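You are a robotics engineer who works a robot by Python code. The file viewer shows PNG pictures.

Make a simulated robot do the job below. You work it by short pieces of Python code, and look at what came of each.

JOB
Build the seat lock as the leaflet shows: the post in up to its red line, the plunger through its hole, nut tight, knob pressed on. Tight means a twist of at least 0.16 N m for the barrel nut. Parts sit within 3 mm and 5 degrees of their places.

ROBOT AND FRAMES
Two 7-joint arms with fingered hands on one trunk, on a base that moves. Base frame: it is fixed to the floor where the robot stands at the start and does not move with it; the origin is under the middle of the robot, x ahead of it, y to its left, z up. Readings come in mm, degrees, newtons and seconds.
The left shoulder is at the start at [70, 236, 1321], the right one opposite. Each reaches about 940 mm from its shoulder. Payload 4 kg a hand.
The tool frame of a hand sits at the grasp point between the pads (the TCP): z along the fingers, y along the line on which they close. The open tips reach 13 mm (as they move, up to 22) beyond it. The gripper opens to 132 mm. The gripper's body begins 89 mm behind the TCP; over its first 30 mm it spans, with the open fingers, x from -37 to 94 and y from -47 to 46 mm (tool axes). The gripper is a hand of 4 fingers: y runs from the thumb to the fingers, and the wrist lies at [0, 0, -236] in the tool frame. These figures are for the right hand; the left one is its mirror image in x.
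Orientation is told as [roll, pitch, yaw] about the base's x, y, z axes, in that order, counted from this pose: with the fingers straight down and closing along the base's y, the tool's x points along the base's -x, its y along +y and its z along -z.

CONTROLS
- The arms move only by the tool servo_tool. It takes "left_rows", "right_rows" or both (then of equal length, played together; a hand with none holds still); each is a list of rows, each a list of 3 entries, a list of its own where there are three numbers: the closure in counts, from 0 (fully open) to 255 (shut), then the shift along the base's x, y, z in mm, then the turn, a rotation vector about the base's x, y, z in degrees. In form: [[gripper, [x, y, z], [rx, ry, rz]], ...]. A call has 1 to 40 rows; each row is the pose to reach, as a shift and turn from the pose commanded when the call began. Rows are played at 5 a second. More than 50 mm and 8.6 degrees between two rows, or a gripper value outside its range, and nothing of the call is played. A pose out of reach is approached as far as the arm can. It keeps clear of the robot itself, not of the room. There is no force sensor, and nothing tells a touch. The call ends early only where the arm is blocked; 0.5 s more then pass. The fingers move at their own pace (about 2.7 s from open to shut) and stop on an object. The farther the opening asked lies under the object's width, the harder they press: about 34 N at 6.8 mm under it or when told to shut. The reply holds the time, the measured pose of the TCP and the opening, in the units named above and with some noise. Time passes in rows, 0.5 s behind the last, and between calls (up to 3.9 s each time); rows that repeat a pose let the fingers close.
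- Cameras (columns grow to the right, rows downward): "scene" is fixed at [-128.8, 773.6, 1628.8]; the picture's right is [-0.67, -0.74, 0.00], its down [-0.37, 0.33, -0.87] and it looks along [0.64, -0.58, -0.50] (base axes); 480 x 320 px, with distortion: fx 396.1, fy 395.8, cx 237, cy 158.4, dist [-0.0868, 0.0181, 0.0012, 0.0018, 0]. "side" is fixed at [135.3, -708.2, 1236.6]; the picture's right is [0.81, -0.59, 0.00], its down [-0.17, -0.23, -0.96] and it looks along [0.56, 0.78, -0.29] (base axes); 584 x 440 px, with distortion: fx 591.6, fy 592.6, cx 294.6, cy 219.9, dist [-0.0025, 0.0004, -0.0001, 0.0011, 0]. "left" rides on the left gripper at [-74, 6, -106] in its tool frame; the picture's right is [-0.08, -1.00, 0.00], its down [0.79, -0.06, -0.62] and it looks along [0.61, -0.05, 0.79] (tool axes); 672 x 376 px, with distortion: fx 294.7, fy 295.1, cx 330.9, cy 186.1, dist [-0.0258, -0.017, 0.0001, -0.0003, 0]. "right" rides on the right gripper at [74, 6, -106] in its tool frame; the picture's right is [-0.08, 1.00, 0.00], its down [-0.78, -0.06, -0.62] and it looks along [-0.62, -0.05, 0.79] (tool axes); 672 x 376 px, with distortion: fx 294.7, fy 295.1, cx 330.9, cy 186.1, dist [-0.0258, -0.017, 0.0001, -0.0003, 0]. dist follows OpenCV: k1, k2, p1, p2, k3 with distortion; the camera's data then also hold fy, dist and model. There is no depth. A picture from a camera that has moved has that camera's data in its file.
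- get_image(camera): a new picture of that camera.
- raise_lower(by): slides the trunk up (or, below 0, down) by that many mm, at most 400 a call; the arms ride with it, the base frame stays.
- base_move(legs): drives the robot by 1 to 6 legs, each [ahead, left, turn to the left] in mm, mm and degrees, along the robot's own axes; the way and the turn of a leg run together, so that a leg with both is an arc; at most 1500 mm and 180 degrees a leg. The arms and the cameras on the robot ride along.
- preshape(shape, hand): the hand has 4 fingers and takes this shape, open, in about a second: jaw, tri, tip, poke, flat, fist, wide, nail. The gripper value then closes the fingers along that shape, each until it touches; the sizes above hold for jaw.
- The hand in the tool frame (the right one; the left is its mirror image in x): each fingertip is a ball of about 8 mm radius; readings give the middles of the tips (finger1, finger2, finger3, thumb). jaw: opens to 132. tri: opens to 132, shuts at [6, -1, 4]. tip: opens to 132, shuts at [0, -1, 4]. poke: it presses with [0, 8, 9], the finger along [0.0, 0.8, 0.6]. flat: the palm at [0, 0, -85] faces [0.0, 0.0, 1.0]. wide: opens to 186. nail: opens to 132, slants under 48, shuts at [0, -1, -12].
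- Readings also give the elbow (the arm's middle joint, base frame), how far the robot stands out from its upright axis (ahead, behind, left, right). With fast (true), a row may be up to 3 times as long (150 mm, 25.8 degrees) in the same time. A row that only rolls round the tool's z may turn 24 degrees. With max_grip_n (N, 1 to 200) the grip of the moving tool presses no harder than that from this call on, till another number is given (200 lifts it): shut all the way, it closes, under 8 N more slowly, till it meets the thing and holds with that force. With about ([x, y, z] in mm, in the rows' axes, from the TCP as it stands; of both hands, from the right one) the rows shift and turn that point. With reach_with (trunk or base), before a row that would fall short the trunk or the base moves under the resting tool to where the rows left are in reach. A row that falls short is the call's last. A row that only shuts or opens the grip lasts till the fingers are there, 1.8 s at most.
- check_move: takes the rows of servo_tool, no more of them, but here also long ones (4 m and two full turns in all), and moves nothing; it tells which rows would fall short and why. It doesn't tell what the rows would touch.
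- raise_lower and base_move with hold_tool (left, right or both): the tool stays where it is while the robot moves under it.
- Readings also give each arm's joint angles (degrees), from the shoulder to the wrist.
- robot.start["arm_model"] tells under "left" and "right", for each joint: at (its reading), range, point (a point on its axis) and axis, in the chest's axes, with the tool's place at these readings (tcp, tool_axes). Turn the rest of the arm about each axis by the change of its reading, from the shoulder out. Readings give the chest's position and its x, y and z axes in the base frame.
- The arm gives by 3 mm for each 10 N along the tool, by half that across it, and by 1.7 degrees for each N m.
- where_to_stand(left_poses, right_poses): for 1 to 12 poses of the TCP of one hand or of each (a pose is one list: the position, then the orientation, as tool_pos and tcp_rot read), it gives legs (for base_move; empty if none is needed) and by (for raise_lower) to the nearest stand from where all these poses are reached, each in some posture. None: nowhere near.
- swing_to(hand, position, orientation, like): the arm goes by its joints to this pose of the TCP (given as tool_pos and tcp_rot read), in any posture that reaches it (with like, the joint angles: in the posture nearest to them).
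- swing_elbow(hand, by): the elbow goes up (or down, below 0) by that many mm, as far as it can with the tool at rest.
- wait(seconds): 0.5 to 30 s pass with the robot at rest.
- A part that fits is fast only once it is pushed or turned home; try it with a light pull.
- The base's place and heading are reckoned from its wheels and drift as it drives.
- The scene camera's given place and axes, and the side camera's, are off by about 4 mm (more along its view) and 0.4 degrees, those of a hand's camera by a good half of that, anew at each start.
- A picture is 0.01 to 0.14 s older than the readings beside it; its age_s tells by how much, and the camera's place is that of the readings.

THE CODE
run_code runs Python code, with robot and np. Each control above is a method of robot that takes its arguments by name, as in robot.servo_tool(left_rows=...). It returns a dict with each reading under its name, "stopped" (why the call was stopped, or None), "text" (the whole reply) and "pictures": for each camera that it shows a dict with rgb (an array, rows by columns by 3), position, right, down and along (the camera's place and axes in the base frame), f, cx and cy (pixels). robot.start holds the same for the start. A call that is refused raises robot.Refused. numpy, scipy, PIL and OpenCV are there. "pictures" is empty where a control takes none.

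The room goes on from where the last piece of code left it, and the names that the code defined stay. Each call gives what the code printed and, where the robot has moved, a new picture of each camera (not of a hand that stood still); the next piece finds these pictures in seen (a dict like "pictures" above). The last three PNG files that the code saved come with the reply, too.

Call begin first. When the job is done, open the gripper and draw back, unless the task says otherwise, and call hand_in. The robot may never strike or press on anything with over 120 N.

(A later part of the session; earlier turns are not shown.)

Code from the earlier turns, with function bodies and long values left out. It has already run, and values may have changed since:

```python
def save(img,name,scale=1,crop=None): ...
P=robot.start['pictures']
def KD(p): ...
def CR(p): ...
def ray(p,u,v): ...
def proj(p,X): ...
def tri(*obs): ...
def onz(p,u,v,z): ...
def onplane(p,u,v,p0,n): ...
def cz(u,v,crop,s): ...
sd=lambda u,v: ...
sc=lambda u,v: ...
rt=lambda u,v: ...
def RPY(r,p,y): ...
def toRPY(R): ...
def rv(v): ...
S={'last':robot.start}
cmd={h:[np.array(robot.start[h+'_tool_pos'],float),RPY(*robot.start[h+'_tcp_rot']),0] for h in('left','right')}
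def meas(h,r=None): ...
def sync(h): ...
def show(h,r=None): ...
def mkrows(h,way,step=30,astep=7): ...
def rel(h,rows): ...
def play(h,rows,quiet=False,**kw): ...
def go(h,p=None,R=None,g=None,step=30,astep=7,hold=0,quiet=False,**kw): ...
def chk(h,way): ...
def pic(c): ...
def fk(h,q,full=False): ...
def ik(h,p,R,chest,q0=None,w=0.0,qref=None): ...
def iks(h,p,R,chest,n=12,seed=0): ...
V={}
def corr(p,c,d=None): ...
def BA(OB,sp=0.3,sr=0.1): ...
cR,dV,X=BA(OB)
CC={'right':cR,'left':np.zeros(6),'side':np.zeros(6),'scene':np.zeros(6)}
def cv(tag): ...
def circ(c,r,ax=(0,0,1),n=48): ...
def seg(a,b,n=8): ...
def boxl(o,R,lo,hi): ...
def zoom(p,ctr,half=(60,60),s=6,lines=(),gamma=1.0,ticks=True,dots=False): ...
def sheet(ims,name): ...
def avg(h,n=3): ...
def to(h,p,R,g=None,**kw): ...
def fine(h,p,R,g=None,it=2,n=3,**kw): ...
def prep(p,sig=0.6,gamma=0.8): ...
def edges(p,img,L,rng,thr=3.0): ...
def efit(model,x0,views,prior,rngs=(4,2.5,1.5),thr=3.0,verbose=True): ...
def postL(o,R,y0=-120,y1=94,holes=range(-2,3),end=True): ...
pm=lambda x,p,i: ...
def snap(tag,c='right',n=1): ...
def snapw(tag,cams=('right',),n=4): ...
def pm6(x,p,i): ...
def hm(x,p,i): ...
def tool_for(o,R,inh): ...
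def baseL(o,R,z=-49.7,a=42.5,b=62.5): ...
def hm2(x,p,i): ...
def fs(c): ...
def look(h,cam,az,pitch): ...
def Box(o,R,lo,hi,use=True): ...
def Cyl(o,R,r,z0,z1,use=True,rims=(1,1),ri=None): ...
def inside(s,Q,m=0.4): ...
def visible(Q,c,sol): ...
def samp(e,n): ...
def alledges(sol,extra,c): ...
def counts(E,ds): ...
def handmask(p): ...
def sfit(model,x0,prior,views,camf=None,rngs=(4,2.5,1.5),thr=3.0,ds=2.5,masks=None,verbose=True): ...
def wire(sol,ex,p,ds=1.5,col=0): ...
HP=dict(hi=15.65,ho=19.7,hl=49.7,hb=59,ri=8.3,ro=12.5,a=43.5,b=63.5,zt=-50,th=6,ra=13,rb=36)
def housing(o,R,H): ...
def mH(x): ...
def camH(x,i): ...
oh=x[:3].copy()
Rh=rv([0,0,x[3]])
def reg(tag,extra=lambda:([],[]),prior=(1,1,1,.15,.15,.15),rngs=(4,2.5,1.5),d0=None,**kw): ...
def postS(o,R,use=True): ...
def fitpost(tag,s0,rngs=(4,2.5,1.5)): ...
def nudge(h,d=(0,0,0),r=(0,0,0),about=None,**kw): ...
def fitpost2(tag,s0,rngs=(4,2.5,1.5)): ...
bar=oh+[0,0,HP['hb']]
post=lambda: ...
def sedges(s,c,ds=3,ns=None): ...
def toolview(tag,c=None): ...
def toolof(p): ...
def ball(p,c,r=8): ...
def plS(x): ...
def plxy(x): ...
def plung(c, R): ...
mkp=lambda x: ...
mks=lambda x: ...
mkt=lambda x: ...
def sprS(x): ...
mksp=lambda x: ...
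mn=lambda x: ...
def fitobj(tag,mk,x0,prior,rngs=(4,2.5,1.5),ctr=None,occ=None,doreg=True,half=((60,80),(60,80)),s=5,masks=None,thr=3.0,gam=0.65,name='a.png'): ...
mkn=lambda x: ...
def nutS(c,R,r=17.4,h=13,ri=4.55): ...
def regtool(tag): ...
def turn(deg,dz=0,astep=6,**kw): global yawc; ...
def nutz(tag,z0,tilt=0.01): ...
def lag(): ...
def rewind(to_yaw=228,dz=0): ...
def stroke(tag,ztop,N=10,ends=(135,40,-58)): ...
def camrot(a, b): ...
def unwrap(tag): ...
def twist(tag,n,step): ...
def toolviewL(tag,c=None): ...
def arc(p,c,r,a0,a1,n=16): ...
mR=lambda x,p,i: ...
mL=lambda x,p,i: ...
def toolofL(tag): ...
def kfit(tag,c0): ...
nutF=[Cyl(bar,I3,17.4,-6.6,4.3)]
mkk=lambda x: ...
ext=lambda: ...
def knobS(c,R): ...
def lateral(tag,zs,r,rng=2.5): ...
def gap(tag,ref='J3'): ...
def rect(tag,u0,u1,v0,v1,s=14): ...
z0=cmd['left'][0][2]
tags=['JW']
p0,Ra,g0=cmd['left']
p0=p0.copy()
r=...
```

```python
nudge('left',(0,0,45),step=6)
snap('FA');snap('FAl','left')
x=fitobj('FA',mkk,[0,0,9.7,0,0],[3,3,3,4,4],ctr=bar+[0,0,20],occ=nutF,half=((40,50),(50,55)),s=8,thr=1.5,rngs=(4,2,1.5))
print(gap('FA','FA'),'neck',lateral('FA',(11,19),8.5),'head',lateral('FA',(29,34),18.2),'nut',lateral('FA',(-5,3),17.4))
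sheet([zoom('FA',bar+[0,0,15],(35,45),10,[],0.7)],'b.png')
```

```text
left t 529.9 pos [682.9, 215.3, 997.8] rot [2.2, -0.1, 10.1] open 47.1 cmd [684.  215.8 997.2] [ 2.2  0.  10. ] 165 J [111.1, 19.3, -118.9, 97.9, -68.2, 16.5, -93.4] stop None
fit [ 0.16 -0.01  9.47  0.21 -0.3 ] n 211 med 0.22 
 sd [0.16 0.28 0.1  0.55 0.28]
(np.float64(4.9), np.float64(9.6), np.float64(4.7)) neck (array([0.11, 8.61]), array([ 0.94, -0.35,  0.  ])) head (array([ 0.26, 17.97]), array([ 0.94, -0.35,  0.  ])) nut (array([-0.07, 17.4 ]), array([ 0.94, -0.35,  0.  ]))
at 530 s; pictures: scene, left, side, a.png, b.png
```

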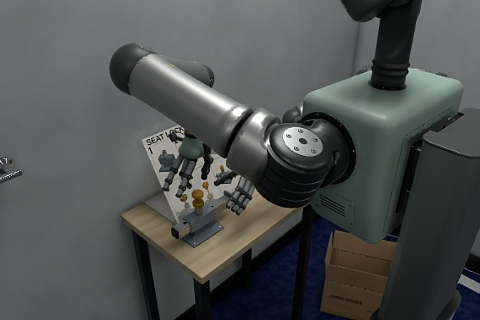

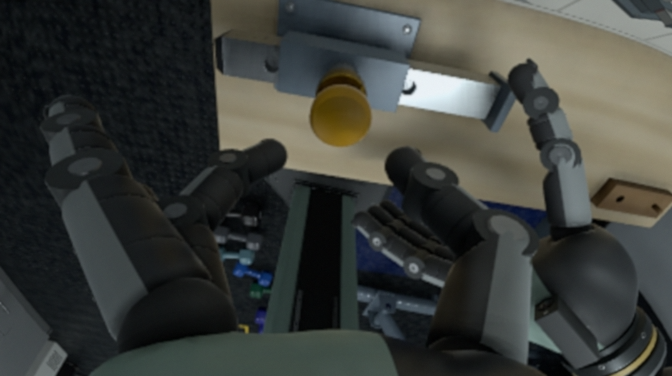

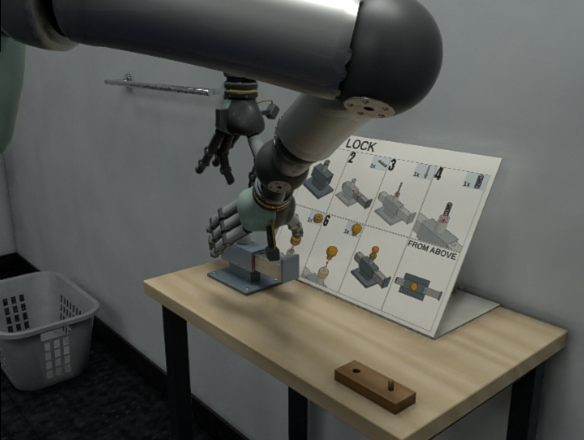

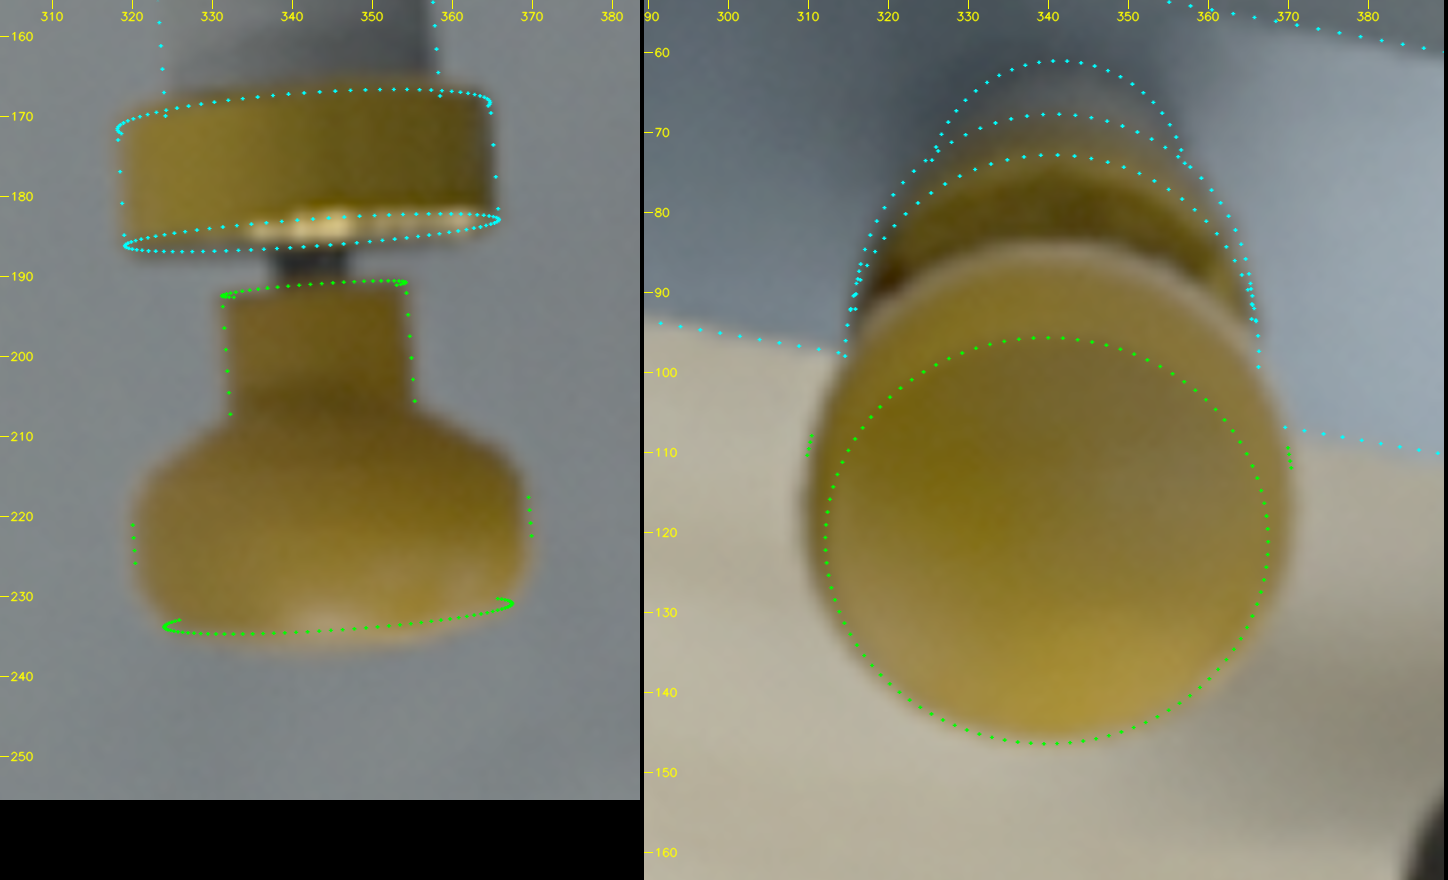

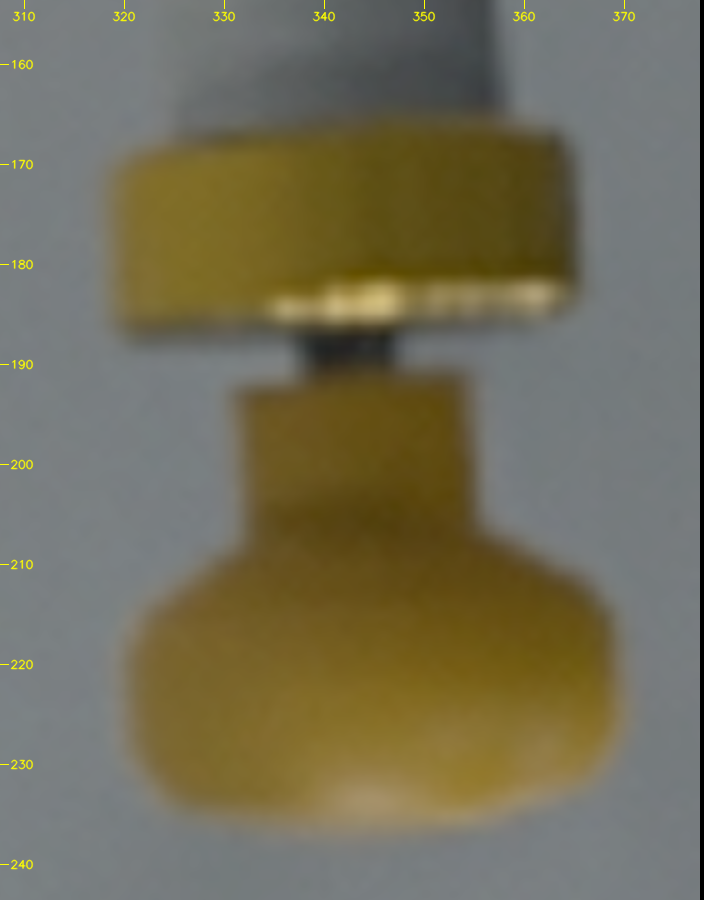

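```python
def fitpost3(tag):
    def m(x):
        a,b=housing(oh,Rh,HP);c,d=postS(oh+Rh@x[:3],Rh@rv(x[3:6])); return a+c+nutF+[dict(s,use=False) for s in mkk([0,0,9.5,0,0])[0]],b+d
    return sfit(m,np.r_[0,0,-0.6,0,0,0,dV[tag]],[1,3,1,1,1,1,1.5,1.5,1.5,.2,.2,.3],[tag],lambda x,i:corr(V[tag],CC[V[tag]['cam']],x[6:12]),rngs=(3,1.5))
fitpost3('FAl')
go('left',(640,300,1050),step=20,quiet=True)
go('left',(560,430,1100),RPY(0,0,40),0,step=25)
nudge('right',(-40,-90,90),step=20,quiet=True)
go('right',(570,-190,1090),RPY(0,0,30),0,step=25)
r=robot.preshape(shape='jaw',hand='left');S['last']=r
robot.wait(seconds=2)
snap('ENDs','side');snap('ENDc','scene')
sheet([zoom(P['side'],(365,285),(220,155),2,[],0.8,ticks=False),zoom('ENDs',(365,285),(220,155),2,[],0.8,ticks=False)],'a.png')
sheet([zoom('ENDs',oh+Rh@[0,-20,25],(60,55),8,[],0.7)],'b.png')
```

```text
fit [ 0.11  0.36 -1.17 -0.68  0.32  0.78  0.64  2.46  1.37  0.06  0.5  -0.05] n 499 med 0.19 
 sd [0.14 0.17 0.44 0.26 0.26 0.12 0.36 0.38 0.33 0.08 0.07 0.1 ]
left t 534.3 pos [560.7, 428.2, 1100.5] rot [0.2, -0.1, 40.0] open 131.8 cmd [ 560.  430. 1100.] [ 0.  0. 40.] 0 J [141.7, 60.1, -130.8, 128.7, -80.3, 21.8, -78.3] stop None
right t 538.6 pos [568.9, -191.8, 1089.8] rot [0.4, 0.1, 29.9] open 131.6 cmd [ 570. -190. 1090.] [-0.  0. 30.] 0 J [128.5, 60.0, -117.5, 126.7, -84.2, 18.9, 33.1] stop None
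at 541 s; pictures: scene, right, left, side, a.png, b.png
```

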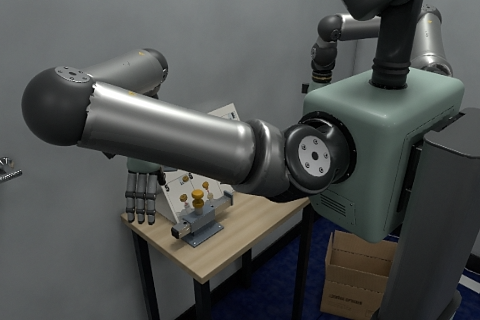

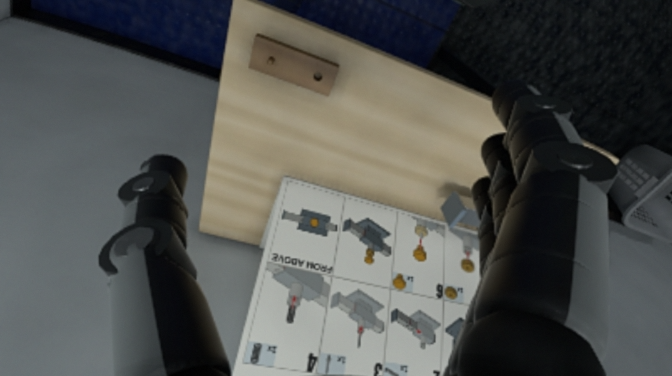

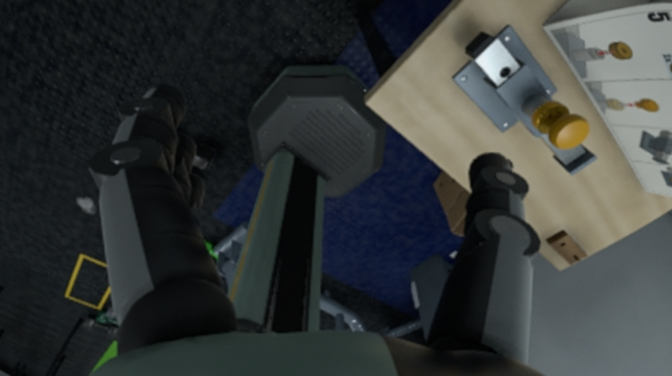

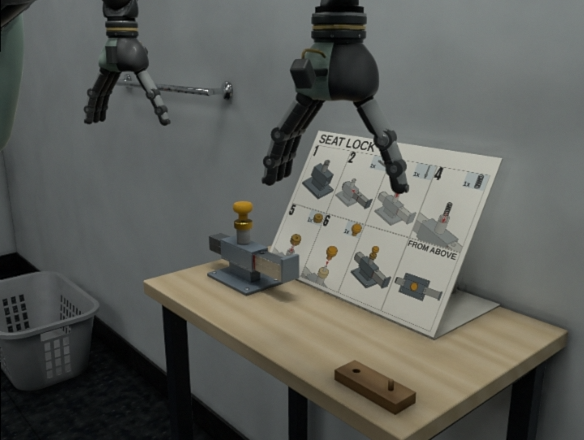

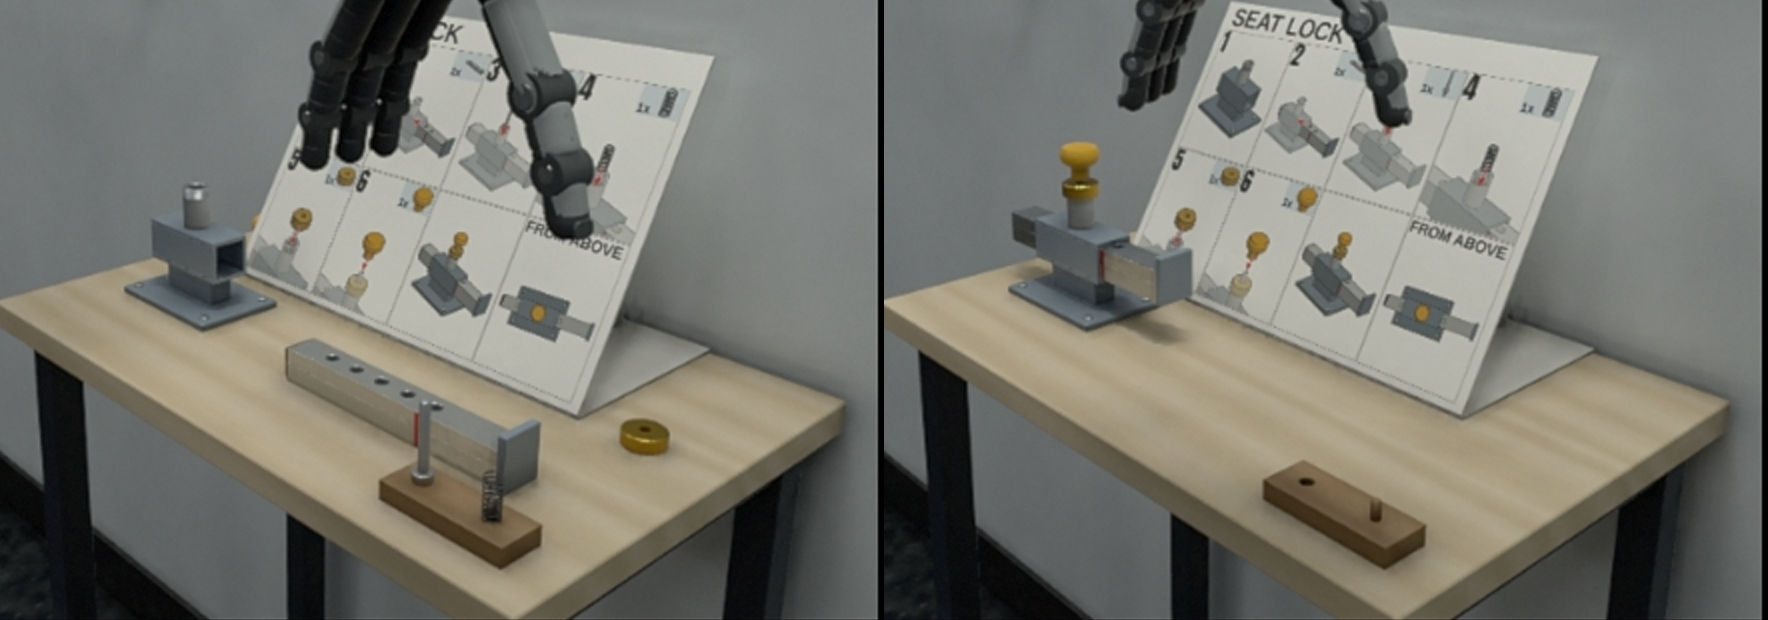

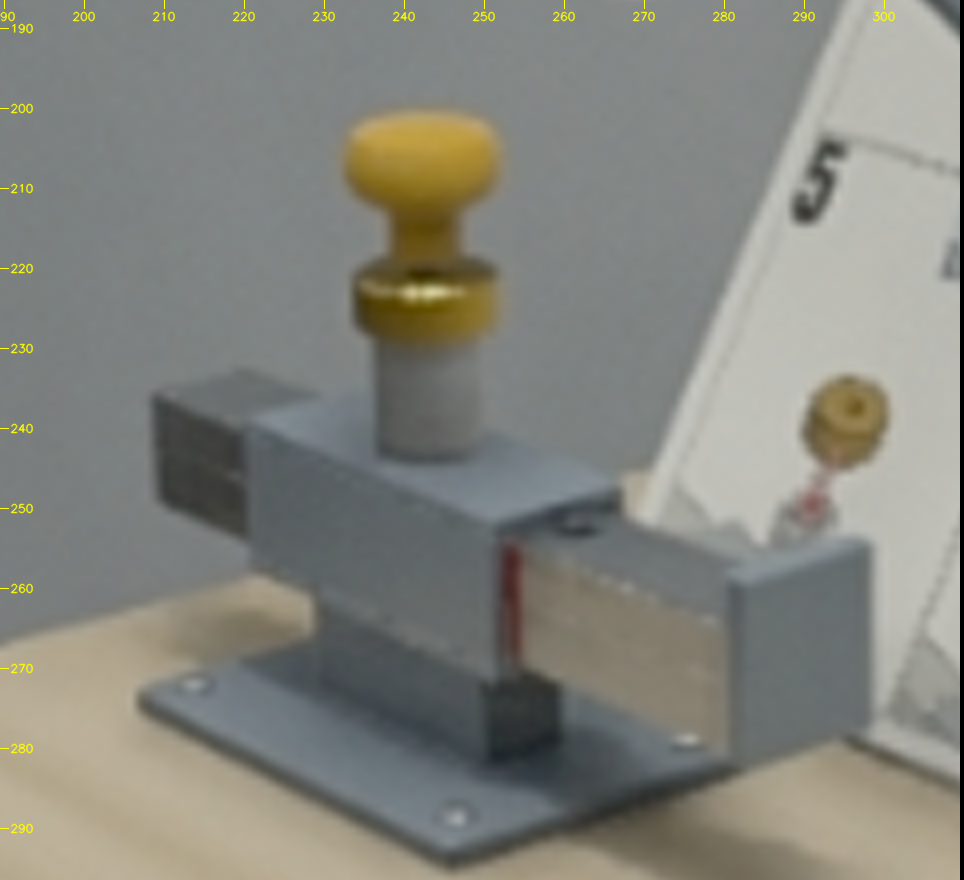

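Request:
hand_in()

```text
Handed in.
```

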